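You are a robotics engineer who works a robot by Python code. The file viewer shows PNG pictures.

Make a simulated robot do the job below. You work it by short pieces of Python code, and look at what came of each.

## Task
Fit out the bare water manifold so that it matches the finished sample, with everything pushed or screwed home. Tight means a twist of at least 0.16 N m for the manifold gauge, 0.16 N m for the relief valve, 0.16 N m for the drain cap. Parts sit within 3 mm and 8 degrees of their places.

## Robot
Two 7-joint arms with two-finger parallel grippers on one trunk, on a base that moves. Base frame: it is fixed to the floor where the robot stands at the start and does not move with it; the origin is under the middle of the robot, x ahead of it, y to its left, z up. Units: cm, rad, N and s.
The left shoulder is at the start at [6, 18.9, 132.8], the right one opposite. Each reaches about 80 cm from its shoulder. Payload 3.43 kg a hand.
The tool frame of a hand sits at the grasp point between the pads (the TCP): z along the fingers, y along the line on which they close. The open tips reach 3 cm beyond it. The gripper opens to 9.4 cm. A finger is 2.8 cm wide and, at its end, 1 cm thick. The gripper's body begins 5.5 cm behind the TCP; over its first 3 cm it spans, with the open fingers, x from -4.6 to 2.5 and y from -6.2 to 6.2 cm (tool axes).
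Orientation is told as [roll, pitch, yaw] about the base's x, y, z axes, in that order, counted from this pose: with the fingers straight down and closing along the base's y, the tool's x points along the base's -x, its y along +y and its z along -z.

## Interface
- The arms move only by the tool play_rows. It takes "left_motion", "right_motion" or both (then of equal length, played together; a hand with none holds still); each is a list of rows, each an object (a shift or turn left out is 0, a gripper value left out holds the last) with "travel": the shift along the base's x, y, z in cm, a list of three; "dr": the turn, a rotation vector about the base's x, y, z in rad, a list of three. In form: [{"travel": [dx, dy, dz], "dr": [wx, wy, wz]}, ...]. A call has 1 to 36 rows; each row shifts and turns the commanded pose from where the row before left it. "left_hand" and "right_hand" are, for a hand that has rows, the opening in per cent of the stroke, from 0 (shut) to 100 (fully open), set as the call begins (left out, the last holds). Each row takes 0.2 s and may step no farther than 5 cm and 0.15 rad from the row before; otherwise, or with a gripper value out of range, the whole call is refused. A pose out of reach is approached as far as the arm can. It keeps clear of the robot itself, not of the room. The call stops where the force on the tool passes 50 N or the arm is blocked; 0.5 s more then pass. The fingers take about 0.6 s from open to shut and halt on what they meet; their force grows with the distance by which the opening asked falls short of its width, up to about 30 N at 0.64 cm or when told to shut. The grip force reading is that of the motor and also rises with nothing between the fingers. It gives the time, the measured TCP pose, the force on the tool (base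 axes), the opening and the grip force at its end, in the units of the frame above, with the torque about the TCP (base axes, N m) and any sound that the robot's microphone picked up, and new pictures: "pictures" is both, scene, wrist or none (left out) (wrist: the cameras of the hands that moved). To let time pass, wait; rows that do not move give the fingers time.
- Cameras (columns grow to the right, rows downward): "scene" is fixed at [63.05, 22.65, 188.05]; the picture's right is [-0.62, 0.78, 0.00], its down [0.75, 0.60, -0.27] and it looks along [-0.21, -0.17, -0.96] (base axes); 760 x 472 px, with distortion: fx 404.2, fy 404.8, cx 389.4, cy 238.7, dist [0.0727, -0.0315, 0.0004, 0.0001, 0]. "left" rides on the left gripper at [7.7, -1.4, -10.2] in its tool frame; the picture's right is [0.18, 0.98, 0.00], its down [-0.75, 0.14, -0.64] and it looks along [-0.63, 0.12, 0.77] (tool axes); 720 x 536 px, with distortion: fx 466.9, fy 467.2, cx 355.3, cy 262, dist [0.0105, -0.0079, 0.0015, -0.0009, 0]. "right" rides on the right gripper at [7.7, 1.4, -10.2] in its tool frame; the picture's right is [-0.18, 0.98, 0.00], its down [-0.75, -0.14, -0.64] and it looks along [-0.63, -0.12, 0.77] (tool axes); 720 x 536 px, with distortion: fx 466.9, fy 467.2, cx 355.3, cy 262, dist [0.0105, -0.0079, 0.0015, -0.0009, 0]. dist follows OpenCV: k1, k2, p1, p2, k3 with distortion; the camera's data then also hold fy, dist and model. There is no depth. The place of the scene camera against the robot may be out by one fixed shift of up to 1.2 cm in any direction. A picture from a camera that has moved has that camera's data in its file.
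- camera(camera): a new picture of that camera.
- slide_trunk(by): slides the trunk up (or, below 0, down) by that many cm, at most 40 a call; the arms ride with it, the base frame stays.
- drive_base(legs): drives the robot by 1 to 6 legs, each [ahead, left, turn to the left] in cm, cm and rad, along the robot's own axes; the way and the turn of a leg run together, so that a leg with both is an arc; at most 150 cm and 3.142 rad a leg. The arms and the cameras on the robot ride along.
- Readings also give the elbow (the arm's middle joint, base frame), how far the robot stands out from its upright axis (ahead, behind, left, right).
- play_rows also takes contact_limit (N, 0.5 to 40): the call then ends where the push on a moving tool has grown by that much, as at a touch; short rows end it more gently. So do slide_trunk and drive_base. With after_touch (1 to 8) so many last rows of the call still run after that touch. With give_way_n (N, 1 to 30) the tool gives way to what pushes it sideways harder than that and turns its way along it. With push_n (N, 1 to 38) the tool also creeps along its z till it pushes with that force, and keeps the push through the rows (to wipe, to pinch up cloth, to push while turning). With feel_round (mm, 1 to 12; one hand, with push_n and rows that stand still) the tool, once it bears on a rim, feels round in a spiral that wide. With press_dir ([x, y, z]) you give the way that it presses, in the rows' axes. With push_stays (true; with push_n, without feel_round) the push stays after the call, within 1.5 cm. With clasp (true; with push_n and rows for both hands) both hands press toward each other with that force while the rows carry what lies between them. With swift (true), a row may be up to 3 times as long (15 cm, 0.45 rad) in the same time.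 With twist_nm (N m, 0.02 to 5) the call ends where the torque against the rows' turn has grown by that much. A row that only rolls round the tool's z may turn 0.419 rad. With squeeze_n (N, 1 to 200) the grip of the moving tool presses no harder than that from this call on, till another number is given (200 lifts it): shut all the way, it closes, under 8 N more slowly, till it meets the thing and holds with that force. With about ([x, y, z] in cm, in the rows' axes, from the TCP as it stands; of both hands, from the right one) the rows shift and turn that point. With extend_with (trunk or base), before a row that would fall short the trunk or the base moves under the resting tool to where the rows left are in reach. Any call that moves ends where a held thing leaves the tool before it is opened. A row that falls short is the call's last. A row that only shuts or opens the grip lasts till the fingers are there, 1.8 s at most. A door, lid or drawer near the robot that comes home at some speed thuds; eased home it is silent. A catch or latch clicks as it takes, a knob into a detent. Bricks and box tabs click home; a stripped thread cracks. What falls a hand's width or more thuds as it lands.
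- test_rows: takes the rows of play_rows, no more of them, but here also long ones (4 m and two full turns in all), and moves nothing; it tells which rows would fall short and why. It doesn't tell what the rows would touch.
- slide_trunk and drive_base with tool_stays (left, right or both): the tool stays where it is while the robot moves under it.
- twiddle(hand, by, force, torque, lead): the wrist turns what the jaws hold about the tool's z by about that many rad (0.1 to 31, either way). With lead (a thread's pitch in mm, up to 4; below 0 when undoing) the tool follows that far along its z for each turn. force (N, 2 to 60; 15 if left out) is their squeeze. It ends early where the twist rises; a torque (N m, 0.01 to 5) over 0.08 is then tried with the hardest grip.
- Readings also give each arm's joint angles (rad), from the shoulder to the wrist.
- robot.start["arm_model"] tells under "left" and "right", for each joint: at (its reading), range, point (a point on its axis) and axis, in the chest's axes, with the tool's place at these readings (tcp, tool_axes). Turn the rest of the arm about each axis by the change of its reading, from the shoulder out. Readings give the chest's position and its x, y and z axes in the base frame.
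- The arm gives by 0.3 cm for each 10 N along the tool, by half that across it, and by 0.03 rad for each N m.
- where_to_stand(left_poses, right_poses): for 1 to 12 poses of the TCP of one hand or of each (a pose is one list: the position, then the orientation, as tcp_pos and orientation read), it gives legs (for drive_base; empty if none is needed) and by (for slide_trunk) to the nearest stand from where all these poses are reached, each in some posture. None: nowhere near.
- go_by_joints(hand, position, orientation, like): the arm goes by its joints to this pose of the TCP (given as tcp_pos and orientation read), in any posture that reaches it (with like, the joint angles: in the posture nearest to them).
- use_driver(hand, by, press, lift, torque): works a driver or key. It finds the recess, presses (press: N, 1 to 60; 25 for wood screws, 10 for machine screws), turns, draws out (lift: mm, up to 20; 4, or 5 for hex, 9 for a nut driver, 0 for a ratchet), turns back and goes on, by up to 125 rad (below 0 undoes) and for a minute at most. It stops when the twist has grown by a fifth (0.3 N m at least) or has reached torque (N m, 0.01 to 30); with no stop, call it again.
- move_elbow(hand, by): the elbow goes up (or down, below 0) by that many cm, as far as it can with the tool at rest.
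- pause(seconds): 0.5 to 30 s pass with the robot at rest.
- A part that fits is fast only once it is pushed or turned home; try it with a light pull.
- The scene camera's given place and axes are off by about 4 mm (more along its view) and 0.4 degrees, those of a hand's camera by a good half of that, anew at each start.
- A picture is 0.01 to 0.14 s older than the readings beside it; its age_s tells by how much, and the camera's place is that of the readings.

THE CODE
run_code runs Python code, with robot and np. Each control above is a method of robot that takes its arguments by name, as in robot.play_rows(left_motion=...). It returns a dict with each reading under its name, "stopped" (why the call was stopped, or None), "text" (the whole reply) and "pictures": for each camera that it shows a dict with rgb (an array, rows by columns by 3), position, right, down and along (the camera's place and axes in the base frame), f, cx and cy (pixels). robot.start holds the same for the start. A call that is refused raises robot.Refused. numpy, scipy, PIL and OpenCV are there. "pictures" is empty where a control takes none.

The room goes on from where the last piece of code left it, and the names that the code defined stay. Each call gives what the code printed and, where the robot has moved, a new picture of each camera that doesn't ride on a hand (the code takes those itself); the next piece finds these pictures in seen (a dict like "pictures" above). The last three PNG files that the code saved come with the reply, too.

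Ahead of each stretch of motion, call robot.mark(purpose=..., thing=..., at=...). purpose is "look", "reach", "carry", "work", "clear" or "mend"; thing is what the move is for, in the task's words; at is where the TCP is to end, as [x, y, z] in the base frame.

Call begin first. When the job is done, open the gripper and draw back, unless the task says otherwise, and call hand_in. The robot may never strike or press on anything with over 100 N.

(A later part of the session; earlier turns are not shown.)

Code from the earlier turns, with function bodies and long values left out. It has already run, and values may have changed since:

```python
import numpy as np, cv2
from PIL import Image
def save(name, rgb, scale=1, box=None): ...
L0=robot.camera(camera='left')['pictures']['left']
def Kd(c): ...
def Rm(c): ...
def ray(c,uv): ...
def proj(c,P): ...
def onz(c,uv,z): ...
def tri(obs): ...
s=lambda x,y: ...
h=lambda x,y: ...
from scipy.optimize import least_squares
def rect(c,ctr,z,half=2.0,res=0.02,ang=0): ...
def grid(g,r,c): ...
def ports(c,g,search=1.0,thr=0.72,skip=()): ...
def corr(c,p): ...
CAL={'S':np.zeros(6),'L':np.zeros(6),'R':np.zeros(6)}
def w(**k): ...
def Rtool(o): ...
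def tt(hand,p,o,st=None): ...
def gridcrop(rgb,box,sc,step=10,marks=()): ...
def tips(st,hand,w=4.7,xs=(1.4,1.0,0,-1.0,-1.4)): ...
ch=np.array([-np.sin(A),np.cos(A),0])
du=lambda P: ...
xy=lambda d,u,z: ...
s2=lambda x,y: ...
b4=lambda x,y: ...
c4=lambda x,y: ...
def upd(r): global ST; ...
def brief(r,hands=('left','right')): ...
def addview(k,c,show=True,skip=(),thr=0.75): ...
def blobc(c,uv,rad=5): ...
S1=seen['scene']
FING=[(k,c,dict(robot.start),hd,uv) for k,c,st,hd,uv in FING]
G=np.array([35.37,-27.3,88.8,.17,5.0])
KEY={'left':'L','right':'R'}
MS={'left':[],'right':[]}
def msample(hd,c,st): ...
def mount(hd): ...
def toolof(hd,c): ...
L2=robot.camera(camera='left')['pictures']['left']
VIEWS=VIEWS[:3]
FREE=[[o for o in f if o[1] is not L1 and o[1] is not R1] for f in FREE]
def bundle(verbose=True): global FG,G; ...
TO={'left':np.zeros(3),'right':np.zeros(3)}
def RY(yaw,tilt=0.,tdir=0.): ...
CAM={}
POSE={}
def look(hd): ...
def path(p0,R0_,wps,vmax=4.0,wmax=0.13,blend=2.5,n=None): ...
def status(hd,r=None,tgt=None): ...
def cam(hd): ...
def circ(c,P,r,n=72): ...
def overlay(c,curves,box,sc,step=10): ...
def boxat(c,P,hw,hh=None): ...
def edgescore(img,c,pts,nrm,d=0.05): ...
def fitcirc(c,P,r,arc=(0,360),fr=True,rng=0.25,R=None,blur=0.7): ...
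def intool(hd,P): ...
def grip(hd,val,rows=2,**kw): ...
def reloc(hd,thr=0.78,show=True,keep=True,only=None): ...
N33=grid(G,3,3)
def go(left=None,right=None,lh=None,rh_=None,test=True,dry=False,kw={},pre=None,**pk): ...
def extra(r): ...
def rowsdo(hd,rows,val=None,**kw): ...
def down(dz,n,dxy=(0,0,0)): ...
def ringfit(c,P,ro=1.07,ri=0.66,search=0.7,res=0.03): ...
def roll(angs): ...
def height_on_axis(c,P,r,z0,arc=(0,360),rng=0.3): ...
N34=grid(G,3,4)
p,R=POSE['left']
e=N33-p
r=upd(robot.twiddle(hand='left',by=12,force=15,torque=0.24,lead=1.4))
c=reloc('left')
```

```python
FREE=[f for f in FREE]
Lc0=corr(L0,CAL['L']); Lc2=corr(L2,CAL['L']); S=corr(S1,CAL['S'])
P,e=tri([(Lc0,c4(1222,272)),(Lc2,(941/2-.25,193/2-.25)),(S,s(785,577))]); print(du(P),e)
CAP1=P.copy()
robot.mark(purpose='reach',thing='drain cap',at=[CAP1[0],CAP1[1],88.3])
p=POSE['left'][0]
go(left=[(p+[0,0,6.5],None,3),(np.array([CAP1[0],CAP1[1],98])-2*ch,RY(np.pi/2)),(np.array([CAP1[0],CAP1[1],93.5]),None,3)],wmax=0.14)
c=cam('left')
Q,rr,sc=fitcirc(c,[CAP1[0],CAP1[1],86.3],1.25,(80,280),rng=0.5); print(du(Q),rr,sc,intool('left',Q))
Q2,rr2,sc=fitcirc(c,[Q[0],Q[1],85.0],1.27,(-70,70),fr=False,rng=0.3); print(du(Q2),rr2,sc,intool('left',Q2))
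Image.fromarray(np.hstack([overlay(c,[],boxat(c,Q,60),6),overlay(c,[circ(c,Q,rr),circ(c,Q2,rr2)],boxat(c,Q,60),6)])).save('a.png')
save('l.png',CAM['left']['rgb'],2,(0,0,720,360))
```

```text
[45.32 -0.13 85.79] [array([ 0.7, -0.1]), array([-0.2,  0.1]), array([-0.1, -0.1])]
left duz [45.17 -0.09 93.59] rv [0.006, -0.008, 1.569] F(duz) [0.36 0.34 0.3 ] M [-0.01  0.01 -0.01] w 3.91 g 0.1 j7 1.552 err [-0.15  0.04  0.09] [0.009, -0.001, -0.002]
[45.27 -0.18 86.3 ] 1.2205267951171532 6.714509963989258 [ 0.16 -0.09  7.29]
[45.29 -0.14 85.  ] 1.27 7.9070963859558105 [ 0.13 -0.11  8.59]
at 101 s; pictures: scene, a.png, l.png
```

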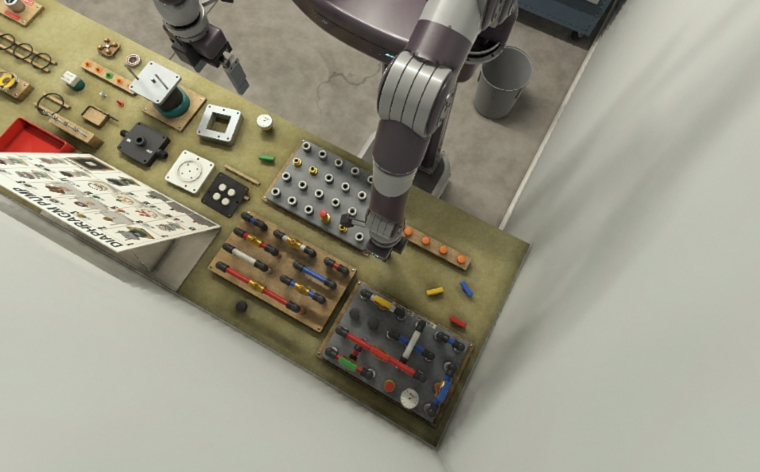

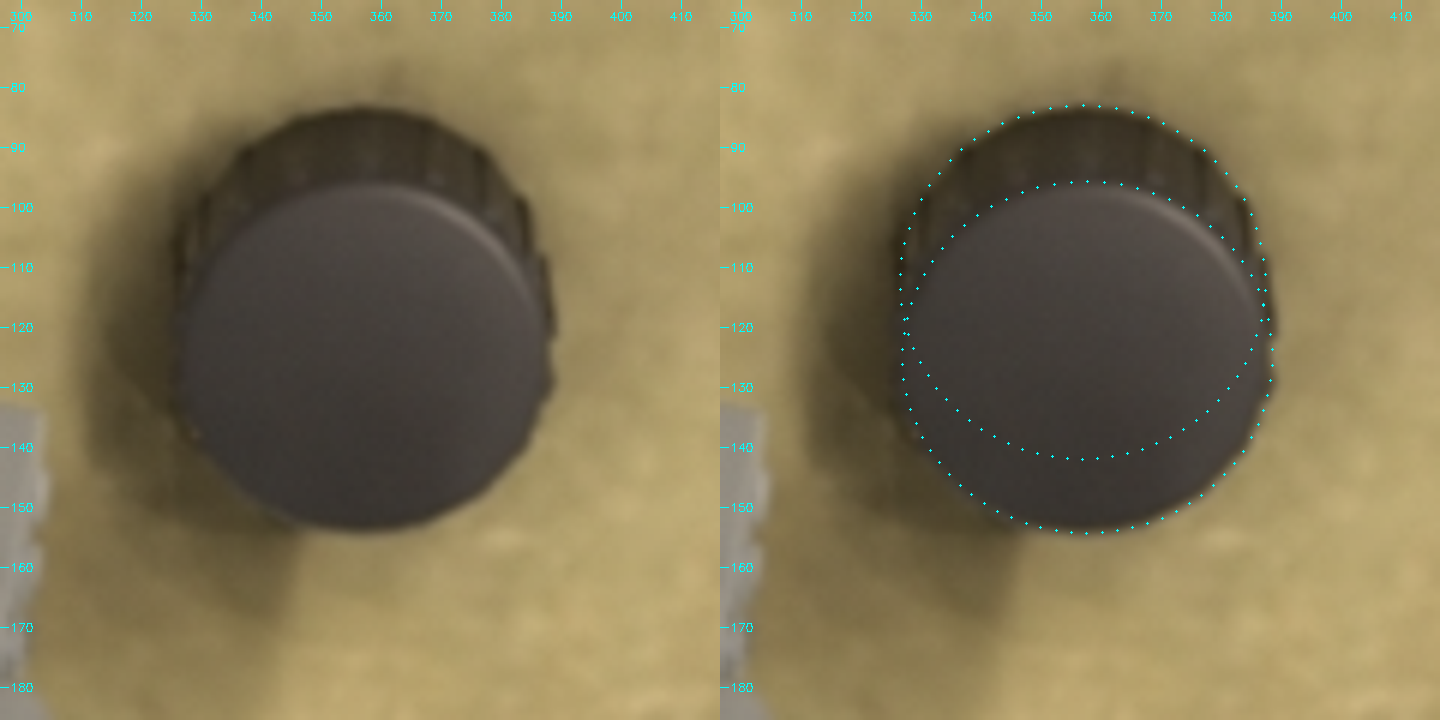

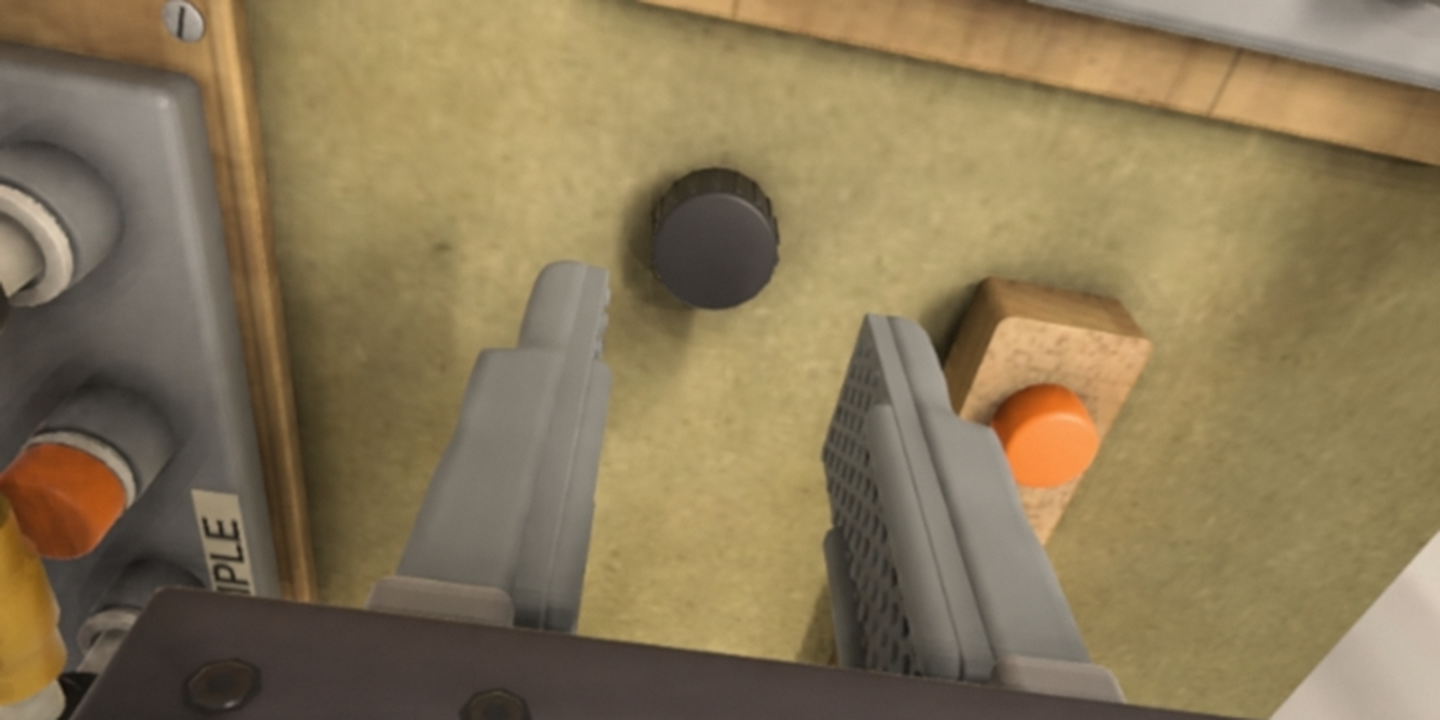

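```python
CAP1=(Q+Q2)/2; CAP1[2]=85
go(left=[(CAP1+[0,0,3.35],RY(np.pi/2),2.0)])
grip('left',0,squeeze_n=20)
def cap_inhand(hd,zt=2.05):
    c=cam(hd); p,R=POSE[hd]
    Q,rr,sc=fitcirc(c,p+R@[0,0,zt+1.3],1.27,(-45,45),fr=False,rng=0.3,R=-R[:,2]); Q1,rr1,sc1=fitcirc(c,p+R@[0,0,zt],1.22,(140,220),fr=False,rng=0.3,R=-R[:,2])
    print('in hand',intool(hd,Q),round(sc,1),intool(hd,Q1),round(sc1,1)); return c,Q,Q1
c,Q,Q1=cap_inhand('left')
a=overlay(c,[circ(c,Q,1.27),circ(c,Q1,1.22)],(280,110,440,270),5,20)
off=(intool('left',Q)+intool('left',Q1))/2; off[1]=0; off[2]=0
N11=grid(G,1,1); T=N11-RY(np.pi/2)@off; T[2]=93.6
robot.mark(purpose='carry',thing='drain cap',at=[N11[0],N11[1],92.1])
p=POSE['left'][0]
go(left=[(p+[0,0,7.5],RY(np.pi/2),3),(xy(37,-8,96.5),None),(T+[0,0,2.2]+2*ch,None),(T,None,1.8)])
c=reloc('left'); status('left'); print('to go',du(T-POSE['left'][0]))
cap_inhand('left')
Image.fromarray(np.hstack([a,overlay(c,[circ(c,[N11[0],N11[1],87],1.05)],(280,90,440,250),5,20)])).save('a.png')
```

```text
left duz [45.09 -0.16 88.31] rv [0.002, 0.006, 1.57] F(duz) [0.53 0.72 0.8 ] M [-0.01 -0.01  0.  ] w 3.91 g 0.1 j7 1.501 err [-0.19  0.   -0.04] [-0.002, 0.005, -0.001]
left duz [45.04 -0.18 88.2 ] rv [0.003, 0.001, 1.569] F(duz) [ 0.24 -0.35  0.  ] M [-0.03  0.01  0.  ] w 2.49 g 17.6 j7 1.517
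in hand [-0.06  0.06  3.35] 7.8 [-0.04  0.07  2.05] 6.2
left duz [ 35.22 -27.82  93.65] rv [0.002, 0.001, 1.568] F(duz) [-0.51  0.59 -0.6 ] M [-0.04 -0.01  0.  ] w 2.49 g 17.9 j7 2.3 err [0.   0.07 0.05] [0.0, 0.002, -0.003]
reloc [(0, 1), (1, 2), (2, 1), (2, 2), (3, 1), (3, 2)] shift [ 0.2   0.   -0.11] [-0.0011, -0.0007, 0.0013] res 0.4
left duz [ 35.42 -27.82  93.54] rv [0.0, 0.002, 1.569] F(duz) [-0.51  0.59 -0.6 ] M [-0.04 -0.01  0.  ] w 2.49 g 17.9 j7 2.3
to go [-0.2  -0.07  0.06]
in hand [ 0.22 -0.03  3.35] 7.3 [-0.12  0.29  2.05] 9.1
at 107 s; pictures: scene, a.png
```

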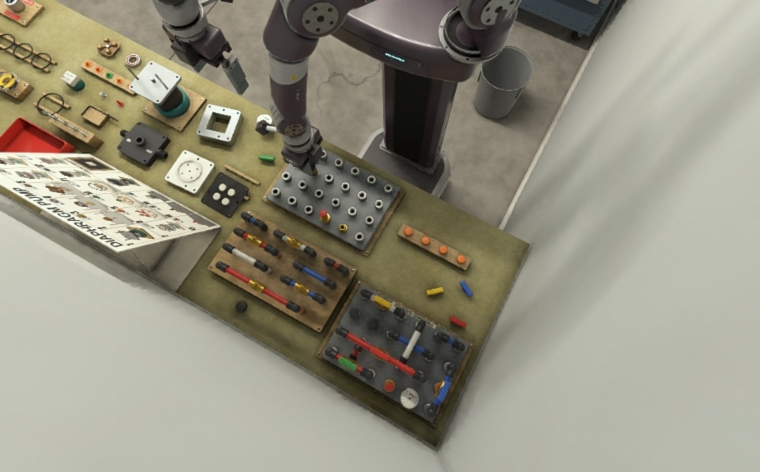

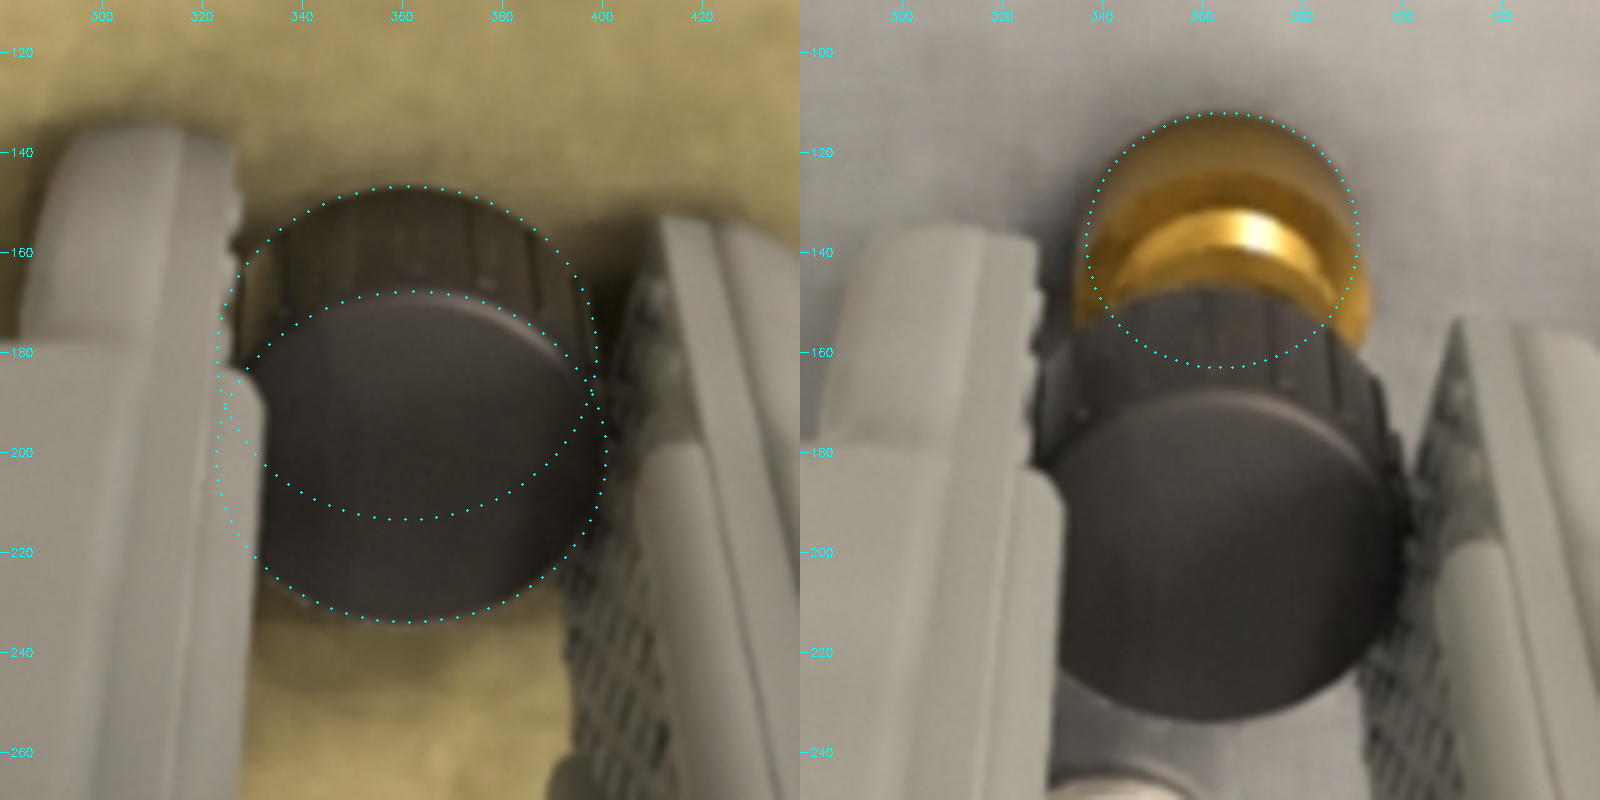

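```python
CC={}
def look(hd):
    c=robot.camera(camera=hd)['pictures'][hd]; CAM[hd]=c
    p,R=toolof(hd,c); POSE[hd]=(p+R@TO[hd],R); CC[hd]=corr(c,CAL[KEY[hd]]); return CC[hd]
def cam(hd): return CC[hd]
_reloc=reloc
def reloc(hd,**k):
    d=_reloc(hd,**k)
    if d is not None: CC[hd]=d
    return CC[hd]
e=T-POSE['left'][0]; e[2]=0
r=rowsdo('left',down(0.6,2,e)+down(1.6,7),contact_limit=4)
c=reloc('left',keep=False); status('left')
Image.fromarray(overlay(c,[circ(c,[N11[0],N11[1],87],1.05)],(280,90,440,250),5,20)).save('a.png')
```

```text
> stopped in row 8 (left hand): the force on the tool changed by as much as was asked; the commanded pose now lies on the row's line, as far along as the tool got
left duz [ 35.34 -27.81  92.26] rv [-0.001, 0.0, 1.569] F(duz) [ 0.16 -0.23  0.4 ] M [ 0.02 -0.01  0.01] w 2.49 g 17.8 j7 2.302
reloc [(0, 0), (0, 1), (1, 2), (2, 1), (2, 2), (3, 1), (3, 2)] shift [ 0.04 -0.1  -0.05] [-0.0016, 0.0001, 0.0007] res 0.37
left duz [ 35.38 -27.91  92.2 ] rv [-0.002, 0.001, 1.569] F(duz) [ 0.16 -0.23  0.4 ] M [ 0.02 -0.01  0.01] w 2.49 g 17.8 j7 2.302
at 109 s; pictures: scene, a.png
```

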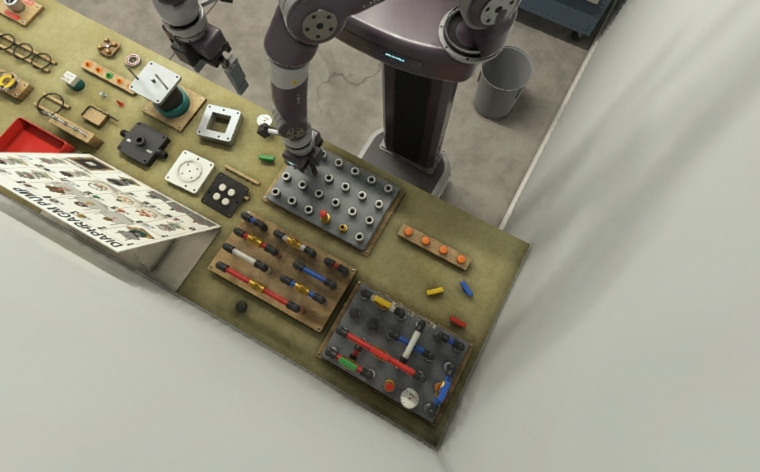

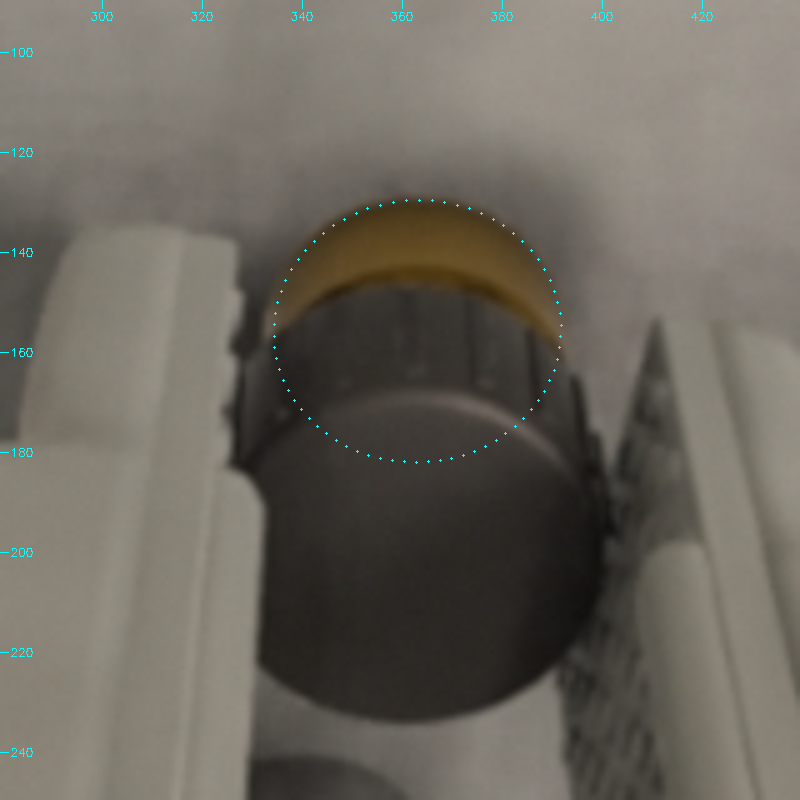

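```python
robot.mark(purpose='work',thing='drain cap',at=[N11[0],N11[1],91.6])
e=T-POSE['left'][0]; e[2]=0
r=rowsdo('left',[{'travel':(e/2).tolist()}]*2+[{'travel':[0,0,0]}]+roll([0.15]+[0.35]*13+[0.2]),push_n=4,twist_nm=0.12)
c=reloc('left',keep=True); status('left')
Image.fromarray(overlay(c,[circ(c,[N11[0],N11[1],87],1.05)],(280,90,440,250),5,20)).save('a.png')
```

```text
left duz [ 35.28 -27.89  91.89] rv [-0.008, -0.009, 2.95] F(duz) [2.77 4.29 1.4 ] M [ 0.04 -0.06  0.  ] w 2.49 g 17.6 j7 -2.546
reloc [(0, 1), (1, 2), (1, 3)] shift [-0.04  0.08 -0.09] [0.0001, -0.0001, -0.0001] res 0.25
left duz [ 35.24 -27.81  91.8 ] rv [-0.008, -0.009, 2.95] F(duz) [2.77 4.29 1.4 ] M [ 0.04 -0.06  0.  ] w 2.49 g 17.6 j7 -2.546
at 113 s; pictures: scene, a.png
```

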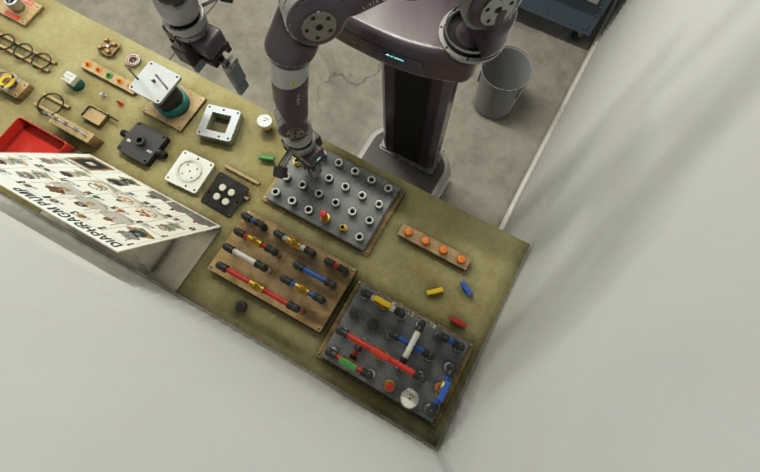

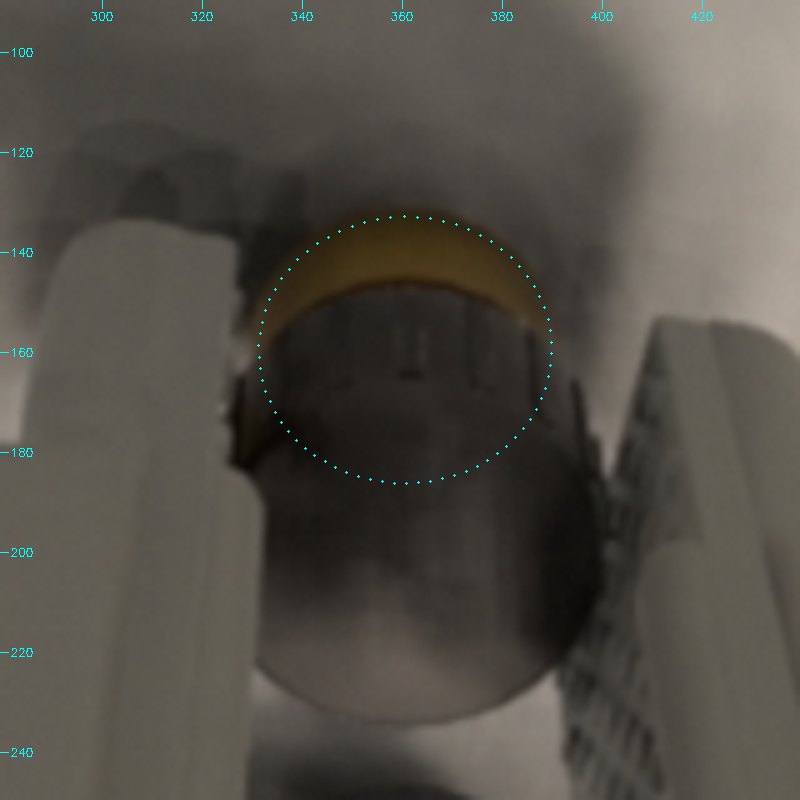

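```python
r=upd(robot.twiddle(hand='left',by=22,force=15,torque=0.24,lead=1.3)); extra(r); look('left'); c=reloc('left'); status('left')
print('cap top',height_on_axis(c,N11,1.22,89.6,(110,250)))
save('l.png',CAM['left']['rgb'],2,(0,0,720,360))
```

```text
> fingers rolled: 14.382
  > strokes: 8
  > stopped: the twist at the wrist rose to the torque asked for
reloc [(0, 1), (2, 2), (3, 1)] shift [-0.24 -0.06 -0.21] [-0.0002, -0.0003, 0.0008] res 0.48
left duz [ 35.28 -27.9   91.47] rv [-0.013, 0.009, -1.57] F(duz) [ 0.1   0.59 -0.1 ] M [-0.02  0.02 -0.01] w 3.97 g 0.0 j7 -0.883
cap top (np.float64(89.3730561070208), array([0.02, 0.  ]), np.float64(1.2520914478874932), np.float64(9.037178993225098))
at 179 s; pictures: scene, l.png
```

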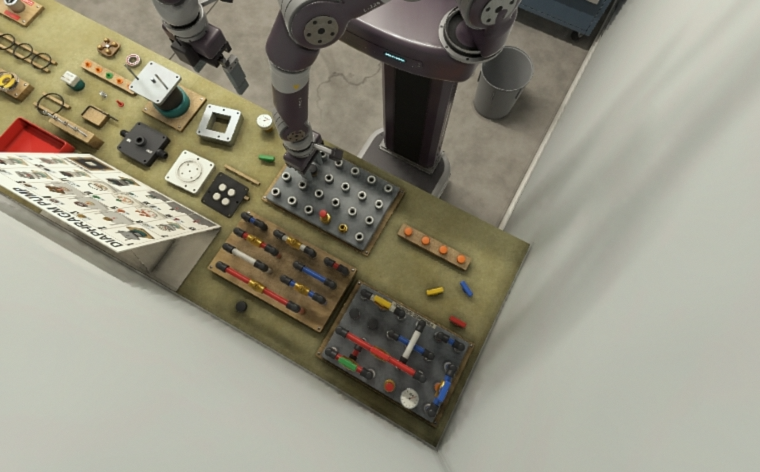

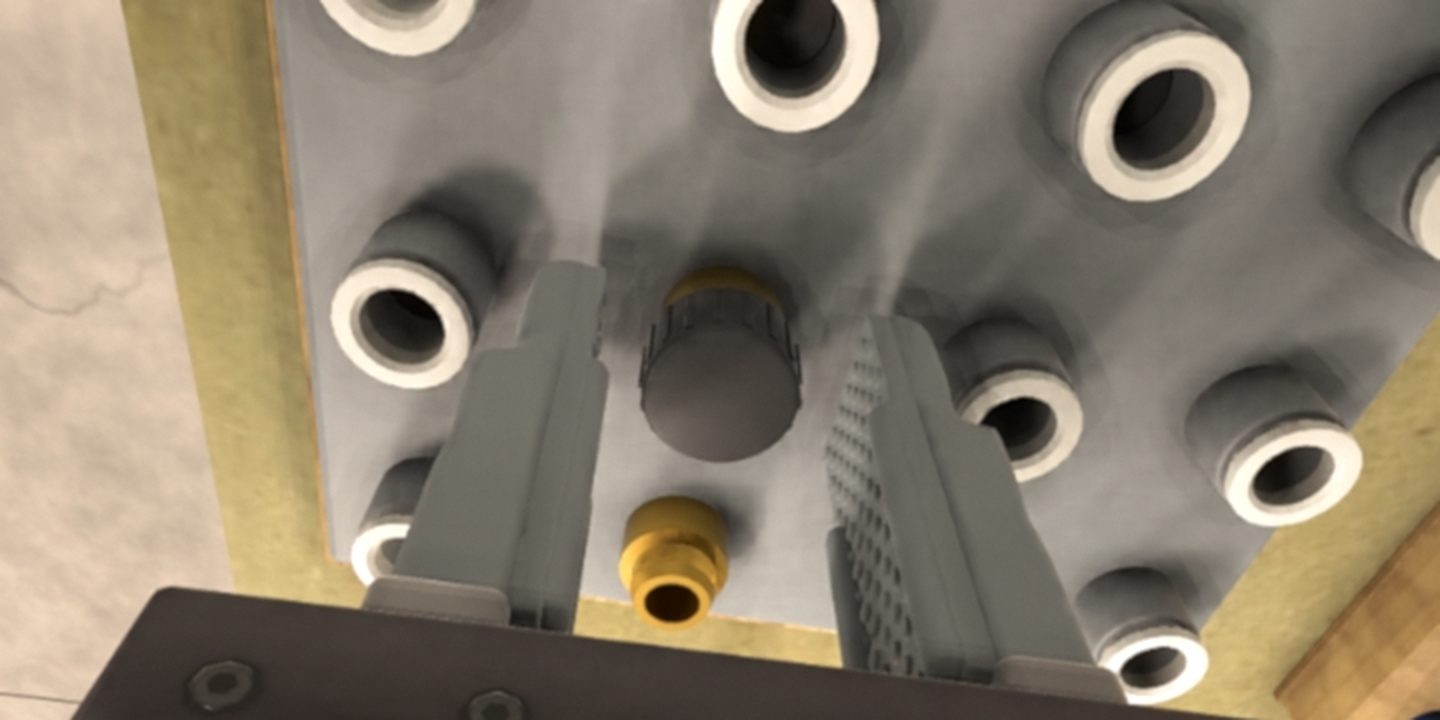

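```python
import inspect
def bundle(verbose=True):
    global G,FG
    P0=[tri([(corr(c,CAL[k]),uv) for k,c,uv in f])[0] for f in FREE]
    nv=len(VIEWS); nf=len(FREE)
    x0=np.r_[G,CAL['S'],CAL['L'],CAL['R'],1.4,3.0,4.7,np.zeros(6),np.ravel(P0),np.zeros(6*nv)]
    def unpack(x): return x[:5],{'S':x[5:11],'L':x[11:17],'R':x[17:23]},x[23:26],{'left':x[26:29],'right':x[29:32]},x[32:32+3*nf].reshape(-1,3),x[32+3*nf:].reshape(-1,6)
    TL=[toolof(hd,c) for k,c,st,hd,uv in FING]
    idx={id(v[1]):i for i,v in enumerate(VIEWS)}
    def res(x):
        g,cal,fg,to,Ps,nz=unpack(x); r=[]
        for (k,c,dd),n in zip(VIEWS,nz):
            if dd:
                cc=corr(c,cal[k]+n)
                r.append(((proj(cc,np.array([grid(g,d[0],d[1]) for d in dd]))-np.array([d[2] for d in dd]))/(0.25 if k=='S' else 0.4)).ravel())
            r.append(n[:3]/(0.0001 if k=='S' else 0.002)); r.append(n[3:]/(0.001 if k=='S' else 0.09))
        for f,P in zip(FREE,Ps):
            for k,c,uv in f: r.append((proj(corr(c,cal[k]+nz[idx[id(c)]]),P)-uv)/(0.4 if k=='S' else 0.7))
        for (k,c,st,hd,uv),(p,R) in zip(FING,TL):
            Q=np.array([p+R@(np.array([sx*fg[0],sy*fg[2],fg[1]])+to[hd]) for sy in(-1,1) for sx in (1,-1)])
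            r.append(((proj(corr(c,cal[k]),Q)-np.array(uv))/np.array([[.7,.7],[.7,1.5],[.7,.7],[.7,1.5]])).ravel())
        for hd in to: r.append(to[hd]/(0.1/np.sqrt(len(MS[hd]))))
        pr=np.array([.004,.004,.004,.2,.2,.45])
        r+= [cal['S']/np.array([.007,.007,.007,1,1,1.3]),cal['L']/pr,cal['R']/pr,[(g[4]-5)/0.005],(fg-[1.4,3,4.7])/[.06,.08,.03]]
        return np.concatenate(r)
    o=least_squares(res,x0,loss='soft_l1',f_scale=2)
    g,cal,FG,to,Ps,nz=unpack(o.x); G=g.copy()
    for k in cal: CAL[k]=cal[k].copy()
    for hd in to: TO[hd]=to[hd].copy()
    if verbose:
        sd=np.sqrt(np.diag(np.linalg.inv(o.jac.T@o.jac)))
        print('G',np.round(G,4).tolist(),'sd',np.round(sd[:5],3).tolist(),'rms',round(np.sqrt(np.mean(o.fun**2)),2),'fing',FG,TO)
        for k,i in (('S',5),('L',11),('R',17)): print(k,np.round(CAL[k],4).tolist(),np.round(sd[i:i+6],3).tolist())
        print('view noise',np.round(np.abs(nz[:,:3]).max(1)*1000,1),np.round(np.abs(nz[:,3:]).max(1),2))
    return Ps
print(np.array([m[0] for m in MS['left']]), mount('left'))
print([du(P) for P in bundle()]); print(du(grid(G,0,0)),du(grid(G,3,5)))
look('left'); reloc('left',keep=False); status('left')
Lc2=corr(L2,CAL['L']); S=corr(S1,CAL['S'])
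PL=[tri([(S,s(*a)),(Lc2,(b[0]/2-.25,b[1]/2-.25))])[0] for a,b in (((872,486),(1084,14)),((941,522),(1216,41)),((1013,559),(1345,67)))]
print([du(P) for P in PL])
```

```text
[[  7.5   -1.65 -10.07]
 [  7.51  -1.46 -10.01]
 [  7.64  -1.6  -10.16]
 [  7.62  -1.64 -10.14]
 [  7.78  -1.66 -10.18]
 [  7.63  -1.45 -10.21]
 [  7.85  -1.46 -10.2 ]
 [  7.61  -1.6  -10.21]
 [  7.67  -1.38 -10.22]
 [  7.57  -1.43 -10.11]] (array([  7.64,  -1.53, -10.15]), array([[ 0.18,  0.98, -0.  ],
       [-0.75,  0.14, -0.64],
       [-0.63,  0.12,  0.77]]))
G [35.3287, -27.2398, 88.9875, 0.1696, 4.9979] sd [0.044, 0.039, 0.108, 0.002, 0.005] rms 0.39 fing [1.4  3.01 4.75] {'left': array([ 0.02, -0.04,  0.  ]), 'right': array([ 0.01,  0.01, -0.01])}
S [0.0013, -0.0015, 0.0026, 0.3923, 0.6062, 1.0139] [0.004, 0.004, 0.002, 0.441, 0.424, 0.257]
L [-0.0018, 0.0009, -0.0034, -0.1248, 0.0828, -0.19] [0.002, 0.002, 0.001, 0.04, 0.066, 0.089]
R [0.0004, -0.0016, 0.0016, 0.1177, 0.0818, 0.4468] [0.003, 0.002, 0.002, 0.073, 0.088, 0.107]
view noise [0.4 0.8 0.  0.9 0.3 0.9 0.7 0.6 0.8 1.3 0.9 0.2] [0.02 0.03 0.   0.1  0.02 0.08 0.03 0.07 0.06 0.12 0.03 0.18]
[array([47.28, -4.7 , 85.84]), array([53.08, -5.25, 87.16]), array([55.03, -2.45, 85.79]), array([55.08, 28.78, 85.52]), array([69.36, -5.25, 87.  ]), array([ 53.02, -36.34,  87.26]), array([ 29.33, -46.73,  88.53])]
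[ 30.22 -32.82  88.99] [45.22 -7.83 88.99]
reloc [(0, 1), (2, 2), (3, 1)] shift [-0.18  0.   -0.13] [-0.0001, -0.0004, 0.0004] res 0.37
left duz [ 35.32 -27.81  91.56] rv [-0.013, 0.009, -1.57] F(duz) [ 0.1   0.59 -0.1 ] M [-0.02  0.02 -0.01] w 3.97 g 0.0 j7 -0.883
[array([37.81,  2.16, 87.63]), array([37.8 ,  7.13, 87.62]), array([37.76, 12.21, 87.54])]
at 179 s; pictures: none, as the robot has not moved
```

```python
RM=RY(-np.pi/2)
robot.mark(purpose='reach',thing='orange plug',at=xy(37.8,2.15,89.8).tolist())
p=POSE['left'][0]
go(left=[(p+[0,0,4.5],RM,3),(xy(37.8,0,96),None),(xy(37.8,2.15,93.5),None,2.5)],lh=38)
c=cam('left')
Q,rr,sc=fitcirc(c,xy(37.8,2.15,87.9),1.0,(80,280),rng=0.5); print(du(Q),rr,sc,intool('left',Q))
Image.fromarray(np.hstack([overlay(c,[],boxat(c,Q,60),6),overlay(c,[circ(c,Q,rr),circ(c,Q-[0,0,1],rr)],boxat(c,Q,60),6)])).save('a.png')
save('l.png',CAM['left']['rgb'],2,(0,0,720,360))
```

```text
left duz [37.78  2.08 93.45] rv [-0.001, 0.0, -1.568] F(duz) [0.63 0.7  0.4 ] M [ 0.    0.02 -0.01] w 3.6 g 0.0 j7 -1.709 err [-0.02 -0.07 -0.05] [-0.0, 0.001, 0.003]
[37.8   2.24 87.9 ] 0.9803582899049657 6.21573543548584 [0.16 0.02 5.55]
at 182 s; pictures: scene, a.png, l.png
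```

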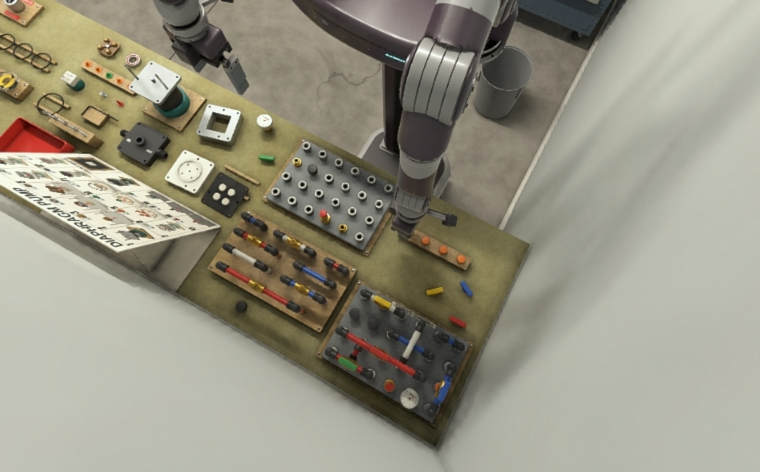

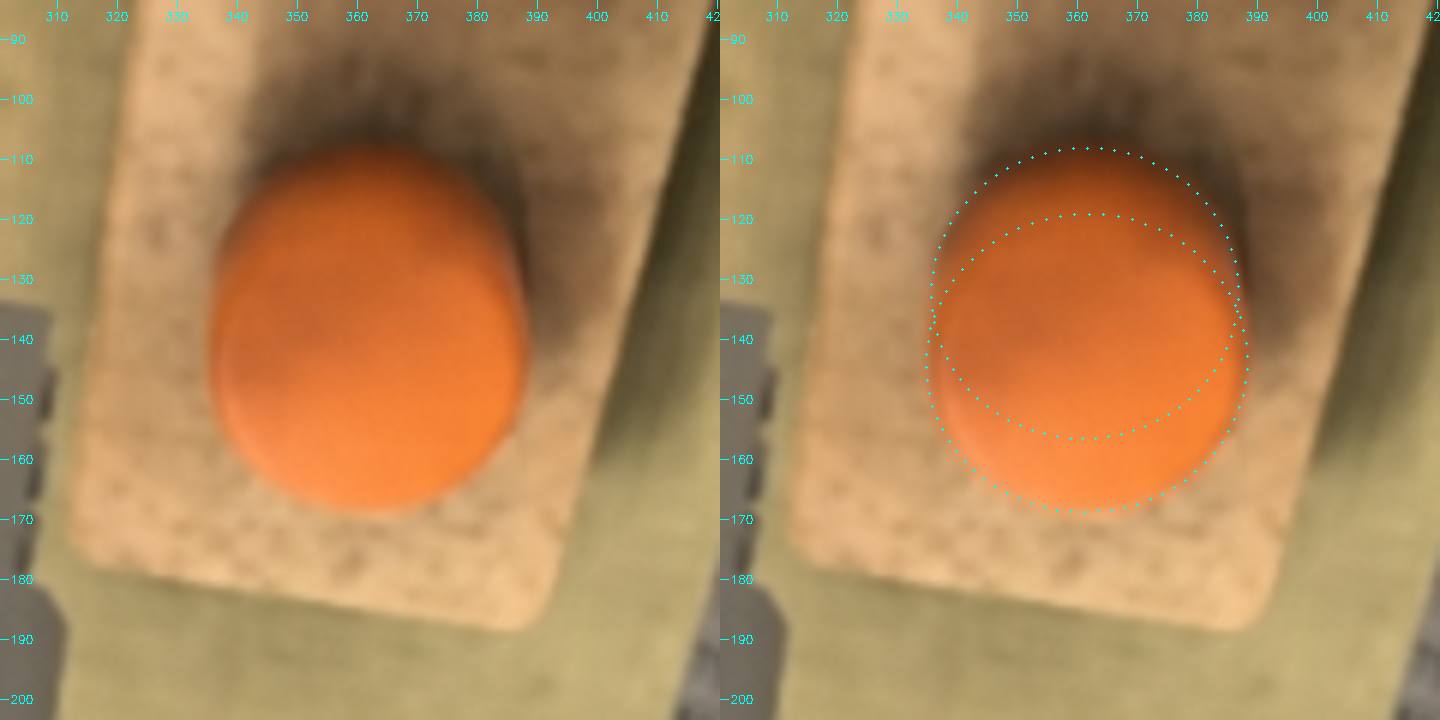

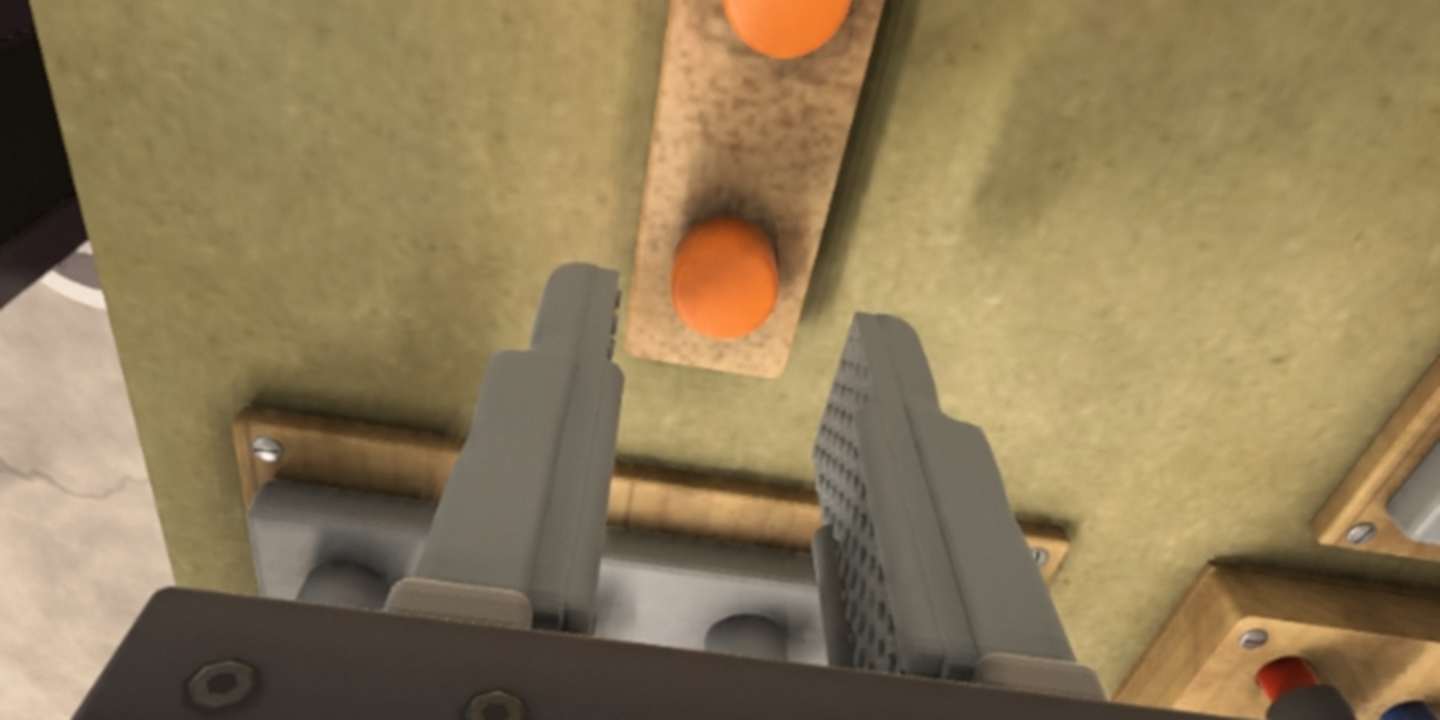

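```python
HIST=[]
def look(hd):
    c=robot.camera(camera=hd)['pictures'][hd]; CAM[hd]=c; HIST.append((hd,c))
    p,R=toolof(hd,c); POSE[hd]=(p+R@TO[hd],R); CC[hd]=corr(c,CAL[KEY[hd]]); return CC[hd]
P,e=tri([(c,(390.5,189.2)),(Lc2,(499.5,23.5))]); print('strip corner',du(P),e)
c_hov=c; Q_hov=Q.copy()
T=Q.copy(); T[2]=P[2]+3.25; print(du(T))
go(left=[(T,RM,1.8)])
c=cam('left')
Q,rr,sc=fitcirc(c,Q_hov,1.0,(80,280),rng=0.3); print(du(Q),rr,sc,intool('left',Q))
Q2,rr2,sc=fitcirc(c,[Q[0],Q[1],P[2]],1.0,(-60,60),fr=False,rng=0.3); print(du(Q2),rr2,sc,intool('left',Q2))
Image.fromarray(np.hstack([overlay(c,[],boxat(c,Q,80),4),overlay(c,[circ(c,Q,rr),circ(c,Q2,rr)],boxat(c,Q,80),4)])).save('a.png')
```

```text
strip corner [39.51 -0.07 86.71] [array([-0., -0.]), array([-0.,  0.])]
[37.8   2.24 89.96]
left duz [37.93  2.36 90.13] rv [-0.002, -0.0, -1.571] F(duz) [ 1.1  -0.09  0.9 ] M [-0.01  0.02 -0.01] w 3.6 g 0.1 j7 -1.717 err [0.13 0.12 0.17] [-0.001, 0.001, -0.001]
[37.86  2.26 87.9 ] 0.9905798504865396 6.284602165222168 [-0.1  -0.07  2.23]
[38.    2.06 86.71] 1.0 4.8883280754089355 [-0.3   0.07  3.42]
at 184 s; pictures: scene, a.png
```

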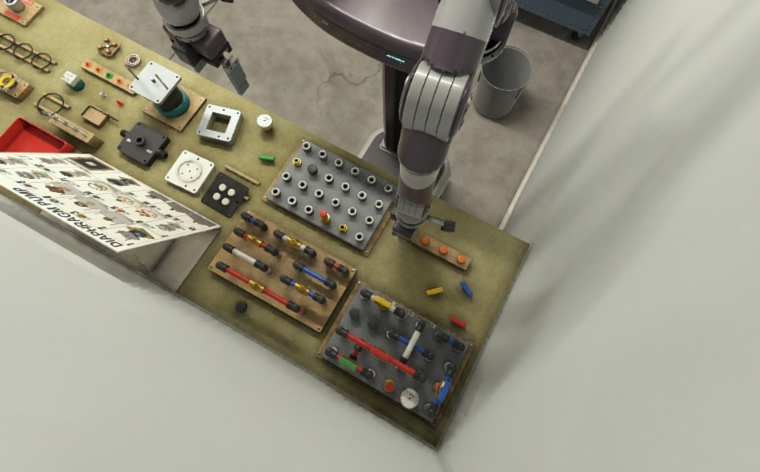

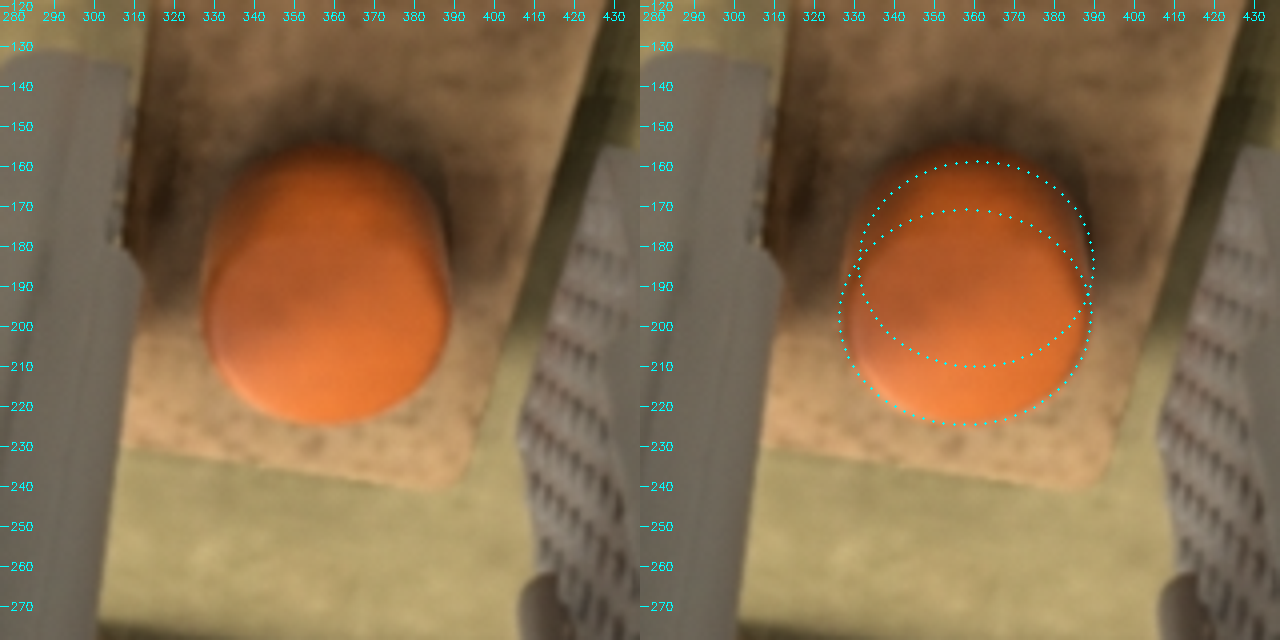

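```python
grip('left',0,squeeze_n=200)
def plug_inhand(hd,zt):
    c=cam(hd); p,R=POSE[hd]
    Q,rr,sc=fitcirc(c,p+R@[0,0,zt],0.99,(110,250),fr=False,rng=0.3,R=-R[:,2]); print('in hand',intool(hd,Q),round(sc,1)); return intool(hd,Q)
c=cam('left'); zt=POSE['left'][0][2]-87.9; off=plug_inhand('left',2.23)
P01=grid(G,0,1); T=P01-RM@np.array([off[0],off[1],0]); T[2]=95.0
robot.mark(purpose='carry',thing='orange plug',at=[P01[0],P01[1],92.3])
p=POSE['left'][0]
go(left=[(p+[0,0,3],RM,2),(p+[0,0,6.3]-1.0*ch,None,3),(T+[0,0,1.5]+2*ch,None),(T,None,1.8)])
c=reloc('left'); status('left'); off=plug_inhand('left',2.23); print('to go',du(T-POSE['left'][0]))
p,R=POSE['left']
Image.fromarray(overlay(c,[circ(c,P01,1.07),circ(c,p+R@off,0.99),circ(c,p+R@(off+[0,0,1.1]),0.99),circ(c,p+R@(off+[0,0,2.7]),0.6)],(280,90,440,250),6,20)).save('a.png')
save('l.png',CAM['left']['rgb'],2,(0,0,720,360))
```

```text
left duz [37.91  2.37 90.07] rv [-0.002, 0.001, -1.579] F(duz) [ 0.11 -1.13  0.6 ] M [ 0.01 -0.   -0.01] w 1.87 g 30.1 j7 -1.723
in hand [-0.1   0.07  2.23] 5.6
left duz [ 29.94 -27.73  94.89] rv [0.001, -0.004, -1.57] F(duz) [-0.39  0.07 -0.1 ] M [-0.01  0.    0.03] w 1.87 g 29.6 j7 -0.719 err [-0.21 -0.01 -0.11] [-0.002, -0.003, 0.001]
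reloc [(2, 0), (2, 1), (3, 0)] shift [-0.08 -0.08  0.03] [-0.0004, -0.0001, -0.0001] res 0.14
left duz [ 29.86 -27.81  94.92] rv [0.0, -0.005, -1.57] F(duz) [-0.39  0.07 -0.1 ] M [-0.01  0.    0.03] w 1.87 g 29.6 j7 -0.719
in hand [-0.14  0.07  2.23] 6.5
to go [0.29 0.09 0.08]
at 188 s; pictures: scene, a.png, l.png
```

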